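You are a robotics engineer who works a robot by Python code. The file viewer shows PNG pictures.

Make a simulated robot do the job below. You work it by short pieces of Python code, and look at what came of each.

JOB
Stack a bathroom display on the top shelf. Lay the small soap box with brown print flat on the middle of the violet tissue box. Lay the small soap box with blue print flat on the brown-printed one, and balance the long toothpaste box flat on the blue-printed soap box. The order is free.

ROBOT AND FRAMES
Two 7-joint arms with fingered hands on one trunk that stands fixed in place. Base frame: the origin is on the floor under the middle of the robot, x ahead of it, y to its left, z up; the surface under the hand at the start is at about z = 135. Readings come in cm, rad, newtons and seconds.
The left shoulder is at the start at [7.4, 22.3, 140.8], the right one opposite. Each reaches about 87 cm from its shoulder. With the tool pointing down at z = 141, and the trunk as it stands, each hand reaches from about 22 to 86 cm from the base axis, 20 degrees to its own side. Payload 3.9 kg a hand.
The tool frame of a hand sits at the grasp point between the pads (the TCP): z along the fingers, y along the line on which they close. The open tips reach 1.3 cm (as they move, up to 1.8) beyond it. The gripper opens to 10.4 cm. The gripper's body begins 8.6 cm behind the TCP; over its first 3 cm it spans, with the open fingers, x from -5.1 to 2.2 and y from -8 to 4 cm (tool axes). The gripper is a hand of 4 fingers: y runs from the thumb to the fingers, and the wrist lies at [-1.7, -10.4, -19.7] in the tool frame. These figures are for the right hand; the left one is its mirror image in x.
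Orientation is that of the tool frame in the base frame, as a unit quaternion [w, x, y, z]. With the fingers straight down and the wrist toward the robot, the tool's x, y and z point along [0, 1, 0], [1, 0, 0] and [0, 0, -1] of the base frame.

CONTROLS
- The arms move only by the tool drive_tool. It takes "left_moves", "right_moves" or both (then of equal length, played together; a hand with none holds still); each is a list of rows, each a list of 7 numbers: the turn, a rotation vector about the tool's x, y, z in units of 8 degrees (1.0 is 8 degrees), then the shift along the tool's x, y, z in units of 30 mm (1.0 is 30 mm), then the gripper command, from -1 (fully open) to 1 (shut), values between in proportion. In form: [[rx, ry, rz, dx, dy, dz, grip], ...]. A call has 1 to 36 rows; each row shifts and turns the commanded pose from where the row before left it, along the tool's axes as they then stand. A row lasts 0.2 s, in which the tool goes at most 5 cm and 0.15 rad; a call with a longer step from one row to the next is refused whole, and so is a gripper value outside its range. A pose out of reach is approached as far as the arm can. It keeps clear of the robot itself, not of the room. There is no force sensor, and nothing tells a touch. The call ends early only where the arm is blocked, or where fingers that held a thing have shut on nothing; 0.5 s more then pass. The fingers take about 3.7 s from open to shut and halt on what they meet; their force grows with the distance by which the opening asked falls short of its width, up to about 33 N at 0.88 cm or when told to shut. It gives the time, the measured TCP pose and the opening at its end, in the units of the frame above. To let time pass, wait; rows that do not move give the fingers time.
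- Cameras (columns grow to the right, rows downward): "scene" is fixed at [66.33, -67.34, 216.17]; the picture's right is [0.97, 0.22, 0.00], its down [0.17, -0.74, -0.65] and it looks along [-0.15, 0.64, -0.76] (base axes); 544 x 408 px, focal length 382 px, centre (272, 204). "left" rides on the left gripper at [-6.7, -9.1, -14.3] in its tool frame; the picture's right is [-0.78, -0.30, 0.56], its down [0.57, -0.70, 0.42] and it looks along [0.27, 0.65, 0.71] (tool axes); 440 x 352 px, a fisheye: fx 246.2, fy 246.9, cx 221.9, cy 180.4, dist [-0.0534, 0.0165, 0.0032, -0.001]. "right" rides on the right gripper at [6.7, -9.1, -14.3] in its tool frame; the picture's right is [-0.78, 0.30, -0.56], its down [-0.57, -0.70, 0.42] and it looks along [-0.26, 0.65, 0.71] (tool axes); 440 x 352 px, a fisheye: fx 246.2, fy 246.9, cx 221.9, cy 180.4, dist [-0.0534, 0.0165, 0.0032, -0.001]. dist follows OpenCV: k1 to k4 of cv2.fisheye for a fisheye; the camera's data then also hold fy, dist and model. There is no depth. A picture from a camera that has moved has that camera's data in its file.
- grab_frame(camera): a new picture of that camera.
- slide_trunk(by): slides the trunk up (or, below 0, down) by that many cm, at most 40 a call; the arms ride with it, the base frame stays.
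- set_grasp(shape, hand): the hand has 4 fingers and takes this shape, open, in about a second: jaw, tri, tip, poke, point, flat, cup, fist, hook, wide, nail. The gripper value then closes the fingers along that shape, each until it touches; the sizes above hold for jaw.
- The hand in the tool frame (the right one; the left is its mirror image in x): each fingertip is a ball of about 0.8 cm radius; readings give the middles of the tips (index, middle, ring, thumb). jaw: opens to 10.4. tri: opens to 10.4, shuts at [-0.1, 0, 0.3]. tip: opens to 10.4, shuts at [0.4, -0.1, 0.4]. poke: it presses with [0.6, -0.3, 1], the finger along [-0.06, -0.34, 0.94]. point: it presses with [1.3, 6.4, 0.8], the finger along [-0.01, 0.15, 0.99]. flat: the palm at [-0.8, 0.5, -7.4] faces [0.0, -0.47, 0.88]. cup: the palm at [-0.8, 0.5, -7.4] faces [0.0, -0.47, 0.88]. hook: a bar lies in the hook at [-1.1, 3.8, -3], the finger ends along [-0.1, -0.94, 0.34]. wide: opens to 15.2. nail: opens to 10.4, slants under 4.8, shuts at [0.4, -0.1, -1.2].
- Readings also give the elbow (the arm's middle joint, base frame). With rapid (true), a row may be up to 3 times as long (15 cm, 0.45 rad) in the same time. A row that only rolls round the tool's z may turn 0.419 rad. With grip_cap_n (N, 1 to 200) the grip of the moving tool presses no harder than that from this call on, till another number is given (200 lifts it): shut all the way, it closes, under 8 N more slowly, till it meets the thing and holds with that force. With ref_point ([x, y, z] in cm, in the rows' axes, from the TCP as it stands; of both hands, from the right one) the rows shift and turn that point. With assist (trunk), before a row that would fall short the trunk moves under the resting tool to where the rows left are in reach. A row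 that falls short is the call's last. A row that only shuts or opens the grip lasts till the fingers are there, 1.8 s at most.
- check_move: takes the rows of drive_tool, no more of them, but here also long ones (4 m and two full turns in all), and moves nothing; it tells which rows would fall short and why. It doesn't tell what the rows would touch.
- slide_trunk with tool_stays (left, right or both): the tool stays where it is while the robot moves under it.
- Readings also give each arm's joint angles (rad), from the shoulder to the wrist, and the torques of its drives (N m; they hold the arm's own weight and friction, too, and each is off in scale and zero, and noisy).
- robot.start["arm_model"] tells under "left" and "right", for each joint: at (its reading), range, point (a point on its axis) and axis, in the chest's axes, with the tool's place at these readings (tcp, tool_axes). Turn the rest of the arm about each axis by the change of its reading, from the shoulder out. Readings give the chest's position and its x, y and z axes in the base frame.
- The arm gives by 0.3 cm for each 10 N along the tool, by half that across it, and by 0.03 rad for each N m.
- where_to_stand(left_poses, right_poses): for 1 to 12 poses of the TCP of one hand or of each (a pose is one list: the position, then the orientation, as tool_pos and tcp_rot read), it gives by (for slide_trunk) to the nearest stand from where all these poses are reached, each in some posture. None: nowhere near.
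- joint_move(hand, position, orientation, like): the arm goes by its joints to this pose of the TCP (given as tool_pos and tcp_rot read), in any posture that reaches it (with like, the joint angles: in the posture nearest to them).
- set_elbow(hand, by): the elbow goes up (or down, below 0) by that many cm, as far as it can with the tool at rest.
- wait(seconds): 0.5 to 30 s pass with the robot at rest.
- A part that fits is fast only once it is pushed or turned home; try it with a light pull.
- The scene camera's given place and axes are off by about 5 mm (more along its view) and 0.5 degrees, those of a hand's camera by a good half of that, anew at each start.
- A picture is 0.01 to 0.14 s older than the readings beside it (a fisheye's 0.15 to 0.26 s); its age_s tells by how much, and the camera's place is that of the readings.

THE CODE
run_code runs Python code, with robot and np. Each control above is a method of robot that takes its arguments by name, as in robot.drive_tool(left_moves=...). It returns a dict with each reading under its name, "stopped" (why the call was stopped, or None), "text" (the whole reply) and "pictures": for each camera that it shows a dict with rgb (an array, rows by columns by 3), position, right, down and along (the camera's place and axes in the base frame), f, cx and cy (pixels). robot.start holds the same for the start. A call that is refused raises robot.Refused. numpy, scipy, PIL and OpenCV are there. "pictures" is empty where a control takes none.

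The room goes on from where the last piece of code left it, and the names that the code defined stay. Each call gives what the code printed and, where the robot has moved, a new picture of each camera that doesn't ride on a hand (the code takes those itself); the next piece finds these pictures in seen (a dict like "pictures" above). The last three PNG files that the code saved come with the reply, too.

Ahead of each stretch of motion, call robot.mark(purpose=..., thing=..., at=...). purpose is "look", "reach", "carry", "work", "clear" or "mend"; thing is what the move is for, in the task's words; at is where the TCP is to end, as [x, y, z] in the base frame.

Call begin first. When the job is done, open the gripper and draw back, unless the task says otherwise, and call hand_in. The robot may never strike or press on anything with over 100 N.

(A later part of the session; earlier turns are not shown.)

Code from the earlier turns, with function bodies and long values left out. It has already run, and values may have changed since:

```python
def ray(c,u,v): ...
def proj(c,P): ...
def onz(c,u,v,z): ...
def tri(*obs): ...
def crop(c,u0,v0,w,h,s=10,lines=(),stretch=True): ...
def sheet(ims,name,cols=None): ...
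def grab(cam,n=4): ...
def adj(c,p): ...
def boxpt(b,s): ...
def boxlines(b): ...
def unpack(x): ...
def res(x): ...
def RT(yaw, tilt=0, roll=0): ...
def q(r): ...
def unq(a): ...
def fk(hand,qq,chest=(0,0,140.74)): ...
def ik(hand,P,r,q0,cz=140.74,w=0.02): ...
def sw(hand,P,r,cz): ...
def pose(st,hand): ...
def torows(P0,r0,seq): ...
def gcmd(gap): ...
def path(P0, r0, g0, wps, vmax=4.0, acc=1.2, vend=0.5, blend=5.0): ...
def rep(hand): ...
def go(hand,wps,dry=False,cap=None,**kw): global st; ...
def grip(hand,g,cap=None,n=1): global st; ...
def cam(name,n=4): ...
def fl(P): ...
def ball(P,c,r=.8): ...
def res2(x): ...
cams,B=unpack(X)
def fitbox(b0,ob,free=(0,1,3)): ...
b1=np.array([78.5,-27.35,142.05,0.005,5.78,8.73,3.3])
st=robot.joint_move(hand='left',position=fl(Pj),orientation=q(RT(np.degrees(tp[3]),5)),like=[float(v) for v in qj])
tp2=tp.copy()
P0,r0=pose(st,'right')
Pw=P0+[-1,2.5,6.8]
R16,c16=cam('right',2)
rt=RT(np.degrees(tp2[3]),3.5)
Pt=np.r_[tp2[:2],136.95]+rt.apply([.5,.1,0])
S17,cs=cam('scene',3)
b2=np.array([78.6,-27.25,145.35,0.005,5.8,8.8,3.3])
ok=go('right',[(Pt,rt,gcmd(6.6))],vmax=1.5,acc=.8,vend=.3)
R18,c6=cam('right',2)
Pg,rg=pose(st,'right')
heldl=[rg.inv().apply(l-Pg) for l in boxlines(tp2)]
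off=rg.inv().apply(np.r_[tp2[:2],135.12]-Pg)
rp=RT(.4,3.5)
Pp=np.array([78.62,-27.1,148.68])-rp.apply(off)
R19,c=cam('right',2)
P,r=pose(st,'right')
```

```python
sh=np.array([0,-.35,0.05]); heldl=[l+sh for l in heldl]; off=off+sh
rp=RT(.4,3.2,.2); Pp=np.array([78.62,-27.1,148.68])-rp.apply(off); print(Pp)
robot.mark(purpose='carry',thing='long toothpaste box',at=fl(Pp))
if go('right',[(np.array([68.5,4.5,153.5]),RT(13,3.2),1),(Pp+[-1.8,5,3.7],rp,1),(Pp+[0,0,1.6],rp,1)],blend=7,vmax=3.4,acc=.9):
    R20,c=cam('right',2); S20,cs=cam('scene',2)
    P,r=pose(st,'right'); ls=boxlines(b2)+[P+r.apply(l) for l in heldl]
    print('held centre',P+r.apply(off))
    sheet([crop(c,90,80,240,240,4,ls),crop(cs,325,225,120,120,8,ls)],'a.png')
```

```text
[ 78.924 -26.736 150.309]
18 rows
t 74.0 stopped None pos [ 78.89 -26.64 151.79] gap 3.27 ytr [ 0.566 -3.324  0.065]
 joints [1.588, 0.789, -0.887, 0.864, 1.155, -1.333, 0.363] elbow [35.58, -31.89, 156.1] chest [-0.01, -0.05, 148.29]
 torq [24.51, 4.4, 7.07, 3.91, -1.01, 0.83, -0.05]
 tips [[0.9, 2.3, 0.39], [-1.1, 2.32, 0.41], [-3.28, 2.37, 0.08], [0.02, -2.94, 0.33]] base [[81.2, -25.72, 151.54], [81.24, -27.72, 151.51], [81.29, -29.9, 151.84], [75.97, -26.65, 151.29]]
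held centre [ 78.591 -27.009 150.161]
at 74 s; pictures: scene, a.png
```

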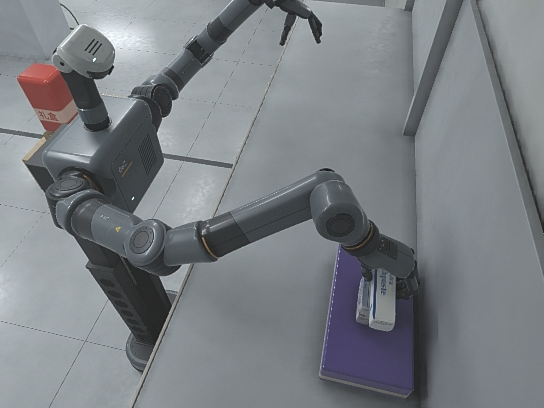

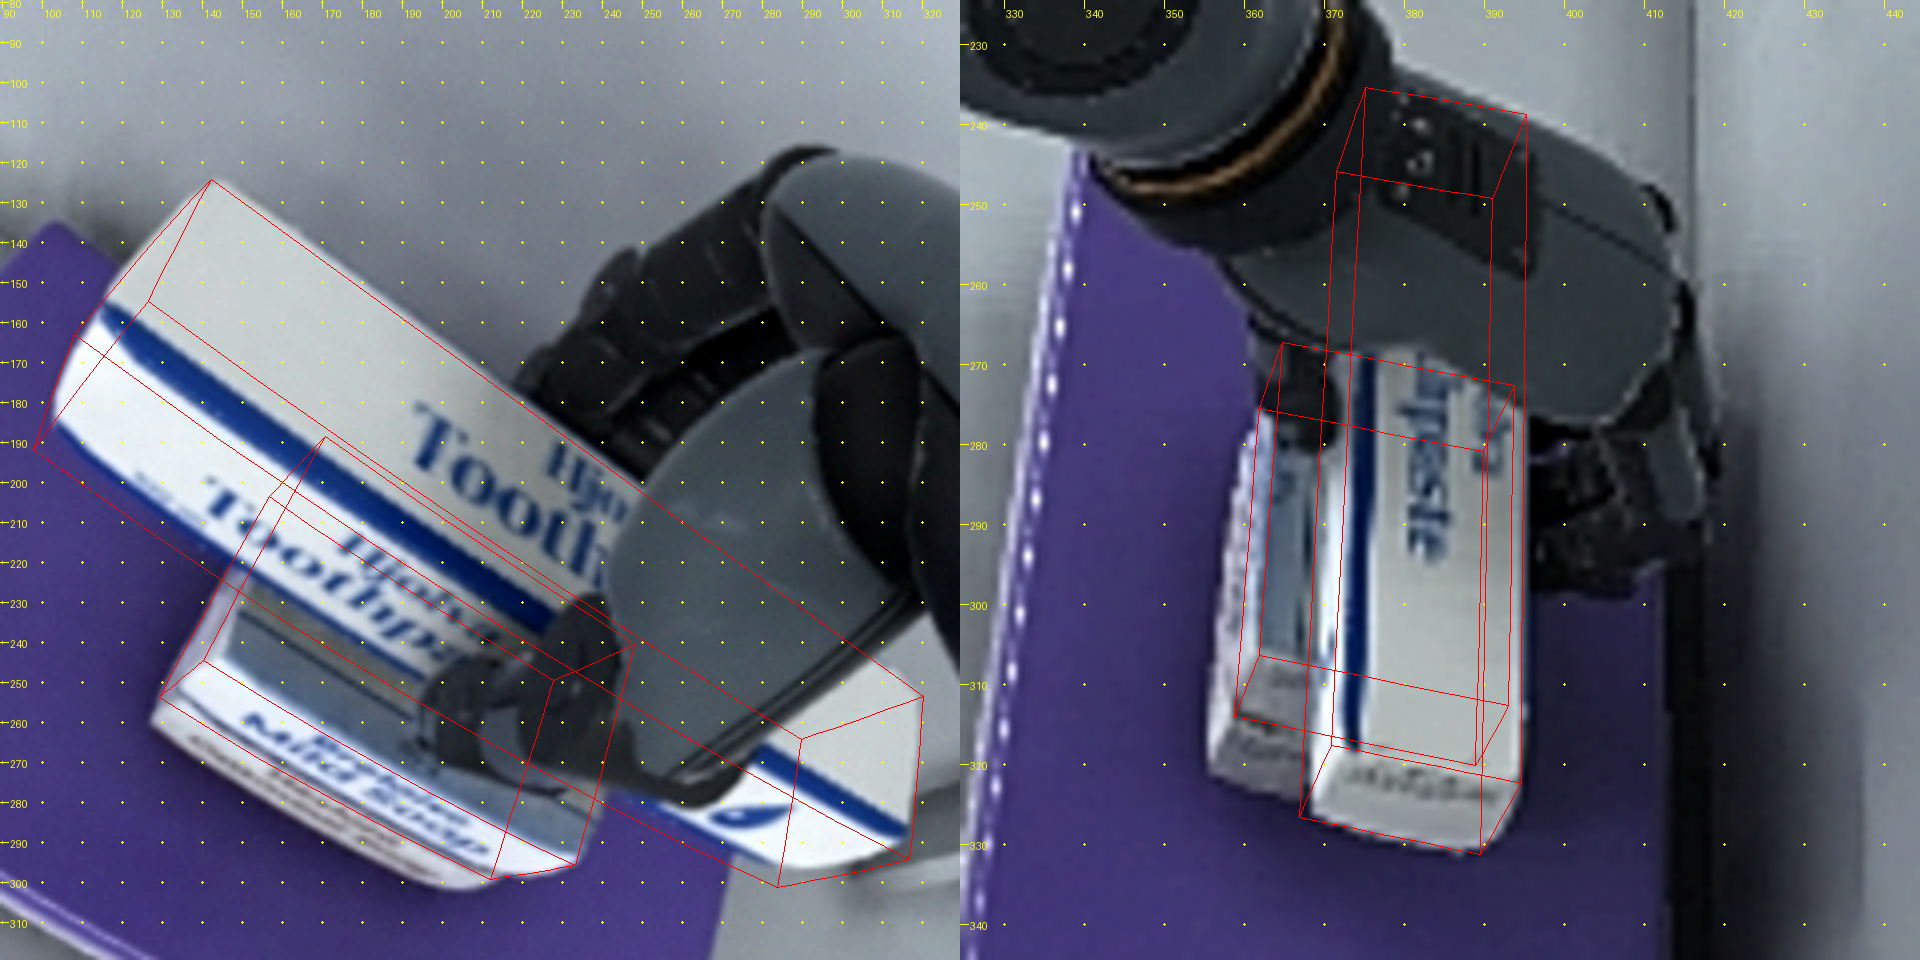

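```python
P,r=pose(st,'right')
go('right',[(P+[-.1,-.05,-1.5],rp,1)],vmax=.6,acc=.6,vend=.2)
R21,c=cam('right',2); S21,cs=cam('scene',2)
sheet([crop(c,90,80,240,240,4),crop(cs,325,225,120,120,8)],'a.png')
P0,r0=pose(st,'right')
go('right',[(P0+[0,0,6],RT(0,9),1),(np.array([58,-27,162.]),RT(0,6),1)],dry=True,blend=2)
```

```text
4 rows
t 75.2 stopped None pos [ 78.76 -26.58 150.41] gap 3.27 ytr [ 0.487 -3.403 -0.014]
 joints [1.557, 0.827, -0.915, 0.935, 1.175, -1.312, 0.398] elbow [35.3, -33.16, 155.33] chest [-0.05, 0.01, 148.13]
 torq [21.15, 3.35, 6.55, 3.29, -0.56, 0.13, -0.11]
 tips [[0.9, 2.3, 0.39], [-1.1, 2.32, 0.41], [-3.28, 2.37, 0.08], [0.01, -2.97, 0.32]] base [[81.07, -25.66, 150.16], [81.11, -27.66, 150.14], [81.16, -29.84, 150.47], [75.81, -26.6, 149.91]]
11 every row is in reach
right fingertips at the last pose, as now bent (base frame): [[60.5, -26.2, 161.8], [60.5, -28.2, 161.8], [60.5, -30.3, 162.2], [55.3, -27.1, 161.3]]
at 75 s; pictures: scene, a.png
```

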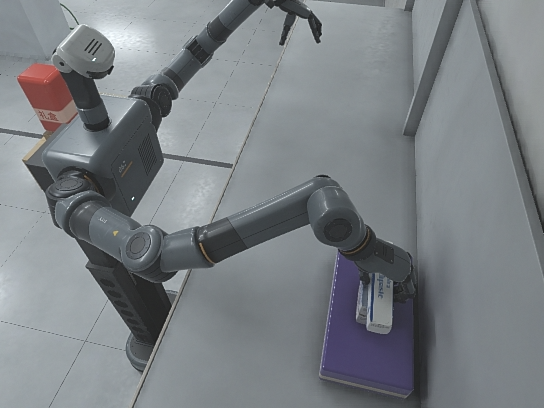

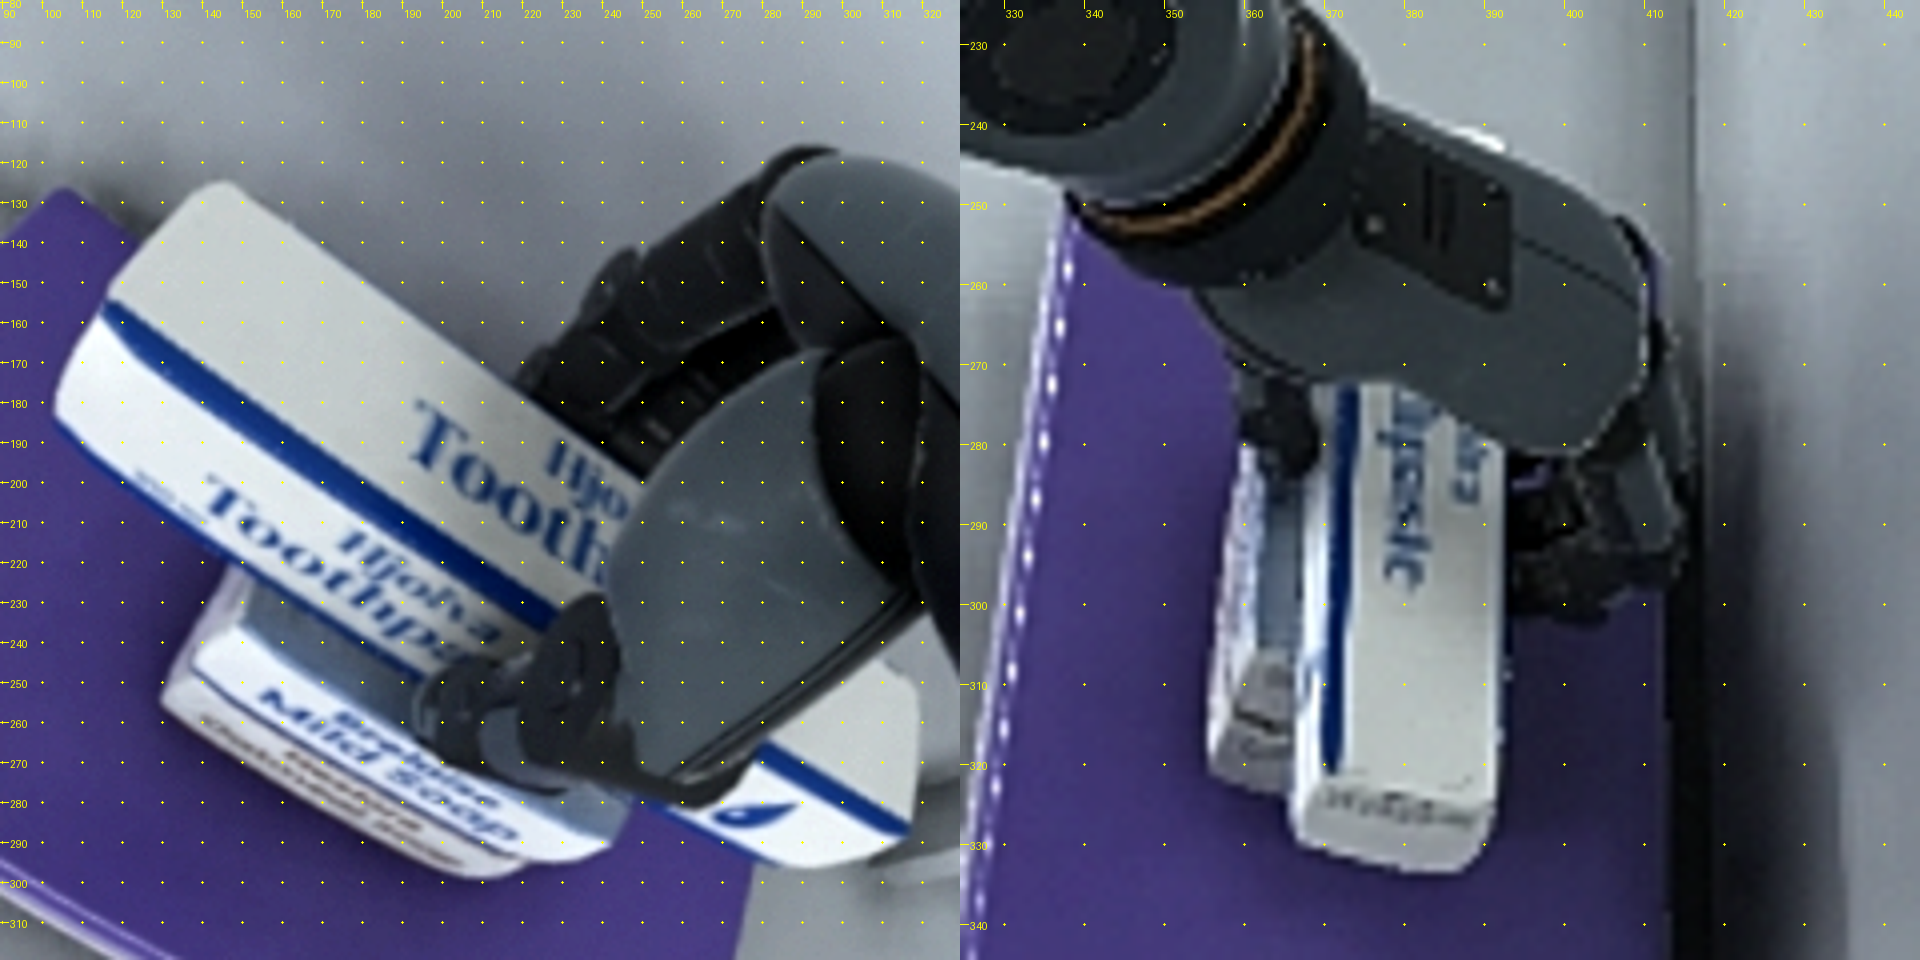

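```python
Pe=np.array([57,-30,161.])
robot.mark(purpose='clear',thing='long toothpaste box',at=fl(Pe))
grip('right',gcmd(7.2))
P0,r0=pose(st,'right')
ok=st['right_finger_gap']>6.4 and go('right',[(P0+[0,0,6.8],RT(0,9),gcmd(8)),(Pe,RT(0,9),-1)],blend=2.5,vmax=3,acc=.8)
R22,c=cam('right',3); S22,cs=cam('scene',3); L22,cl=cam('left',2)
b3=np.array([78.6,-27.05,148.7,0.008,3.9,17.9,3.7])
ls=boxlines(b1)+boxlines(b2)+boxlines(b3)+boxlines(B['ti'])
sheet([crop(c,90,100,200,200,5),crop(cs,300,220,140,188,5,ls)],'a.png')
```

```text
t 76.5 stopped None pos [ 78.78 -26.63 150.28] gap 7.31 ytr [ 0.484 -3.322  0.067]
 joints [1.553, 0.829, -0.915, 0.939, 1.173, -1.312, 0.401] elbow [35.27, -33.33, 155.0] chest [-0.03, -0.02, 148.13]
 torq [22.81, 4.64, 7.18, 3.83, -0.97, 0.58, -0.05]
 tips [[1.13, 4.3, 0.42], [-1.07, 4.33, 0.42], [-3.29, 4.46, -0.01], [0.05, -4.45, 0.26]] base [[83.09, -25.46, 150.11], [83.14, -27.66, 150.11], [83.26, -29.88, 150.54], [74.35, -26.62, 149.76]]
14 rows
t 79.6 stopped None pos [ 57.05 -30.03 161.04] gap 9.97 ytr [-0.026 -8.922  0.327]
 joints [1.318, 1.525, -0.555, 1.904, 1.456, -1.532, 0.724] elbow [20.65, -47.63, 157.12] chest [-0.04, -0.04, 148.14]
 torq [13.29, 3.09, 8.76, -0.36, -1.02, 0.42, -0.11]
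 tips [[1.26, 5.85, 0.26], [-1.15, 5.93, 0.39], [-3.55, 5.98, 0.03], [0.13, -6.01, 0.09]] base [[62.87, -28.77, 161.7], [62.97, -31.18, 161.57], [62.96, -33.58, 161.92], [51.13, -29.9, 160.02]]
at 80 s; pictures: scene, a.png
```

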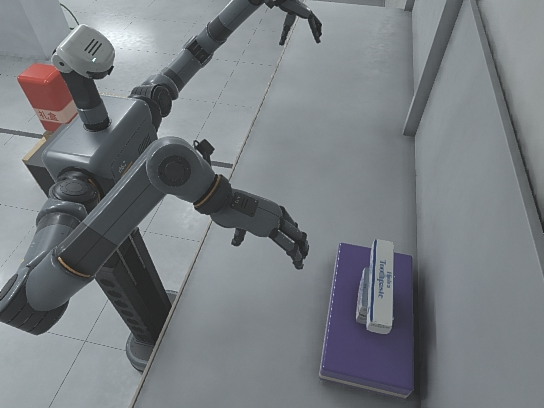

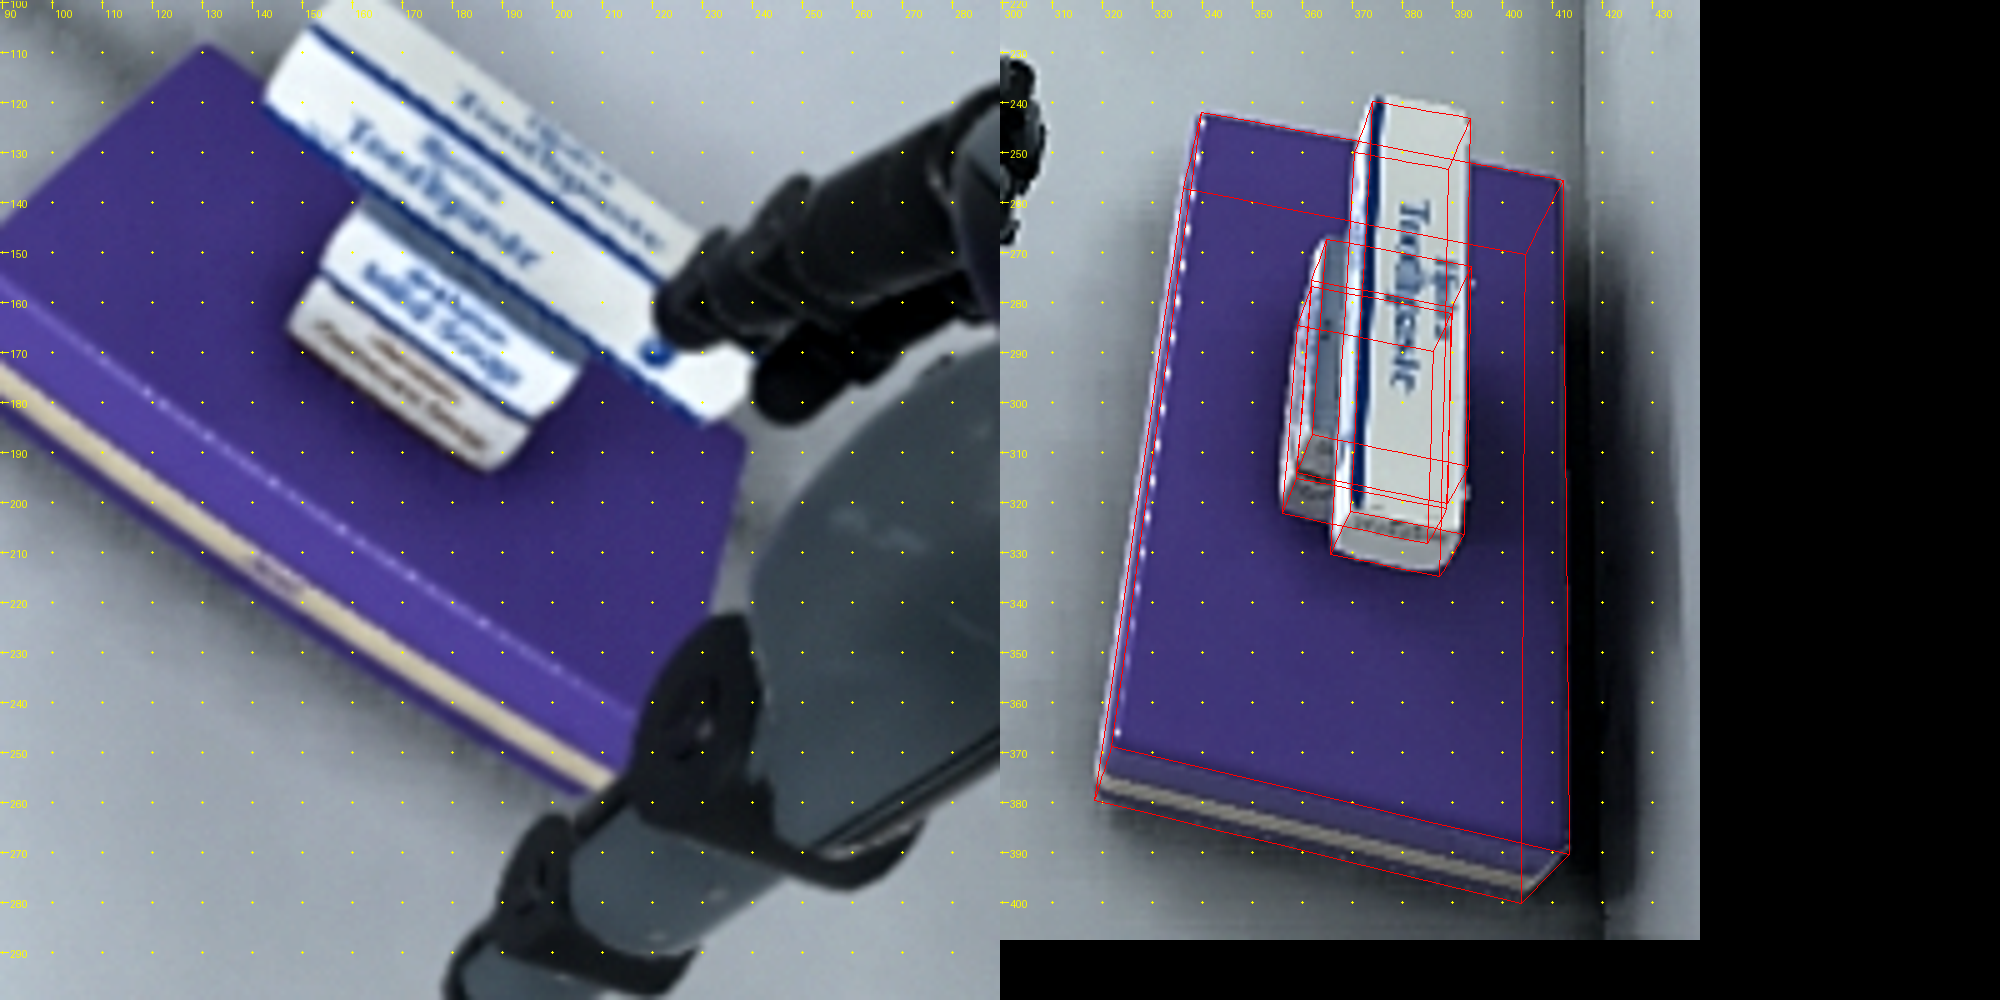

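Request:
hand_in()

```text
Handed in.
```

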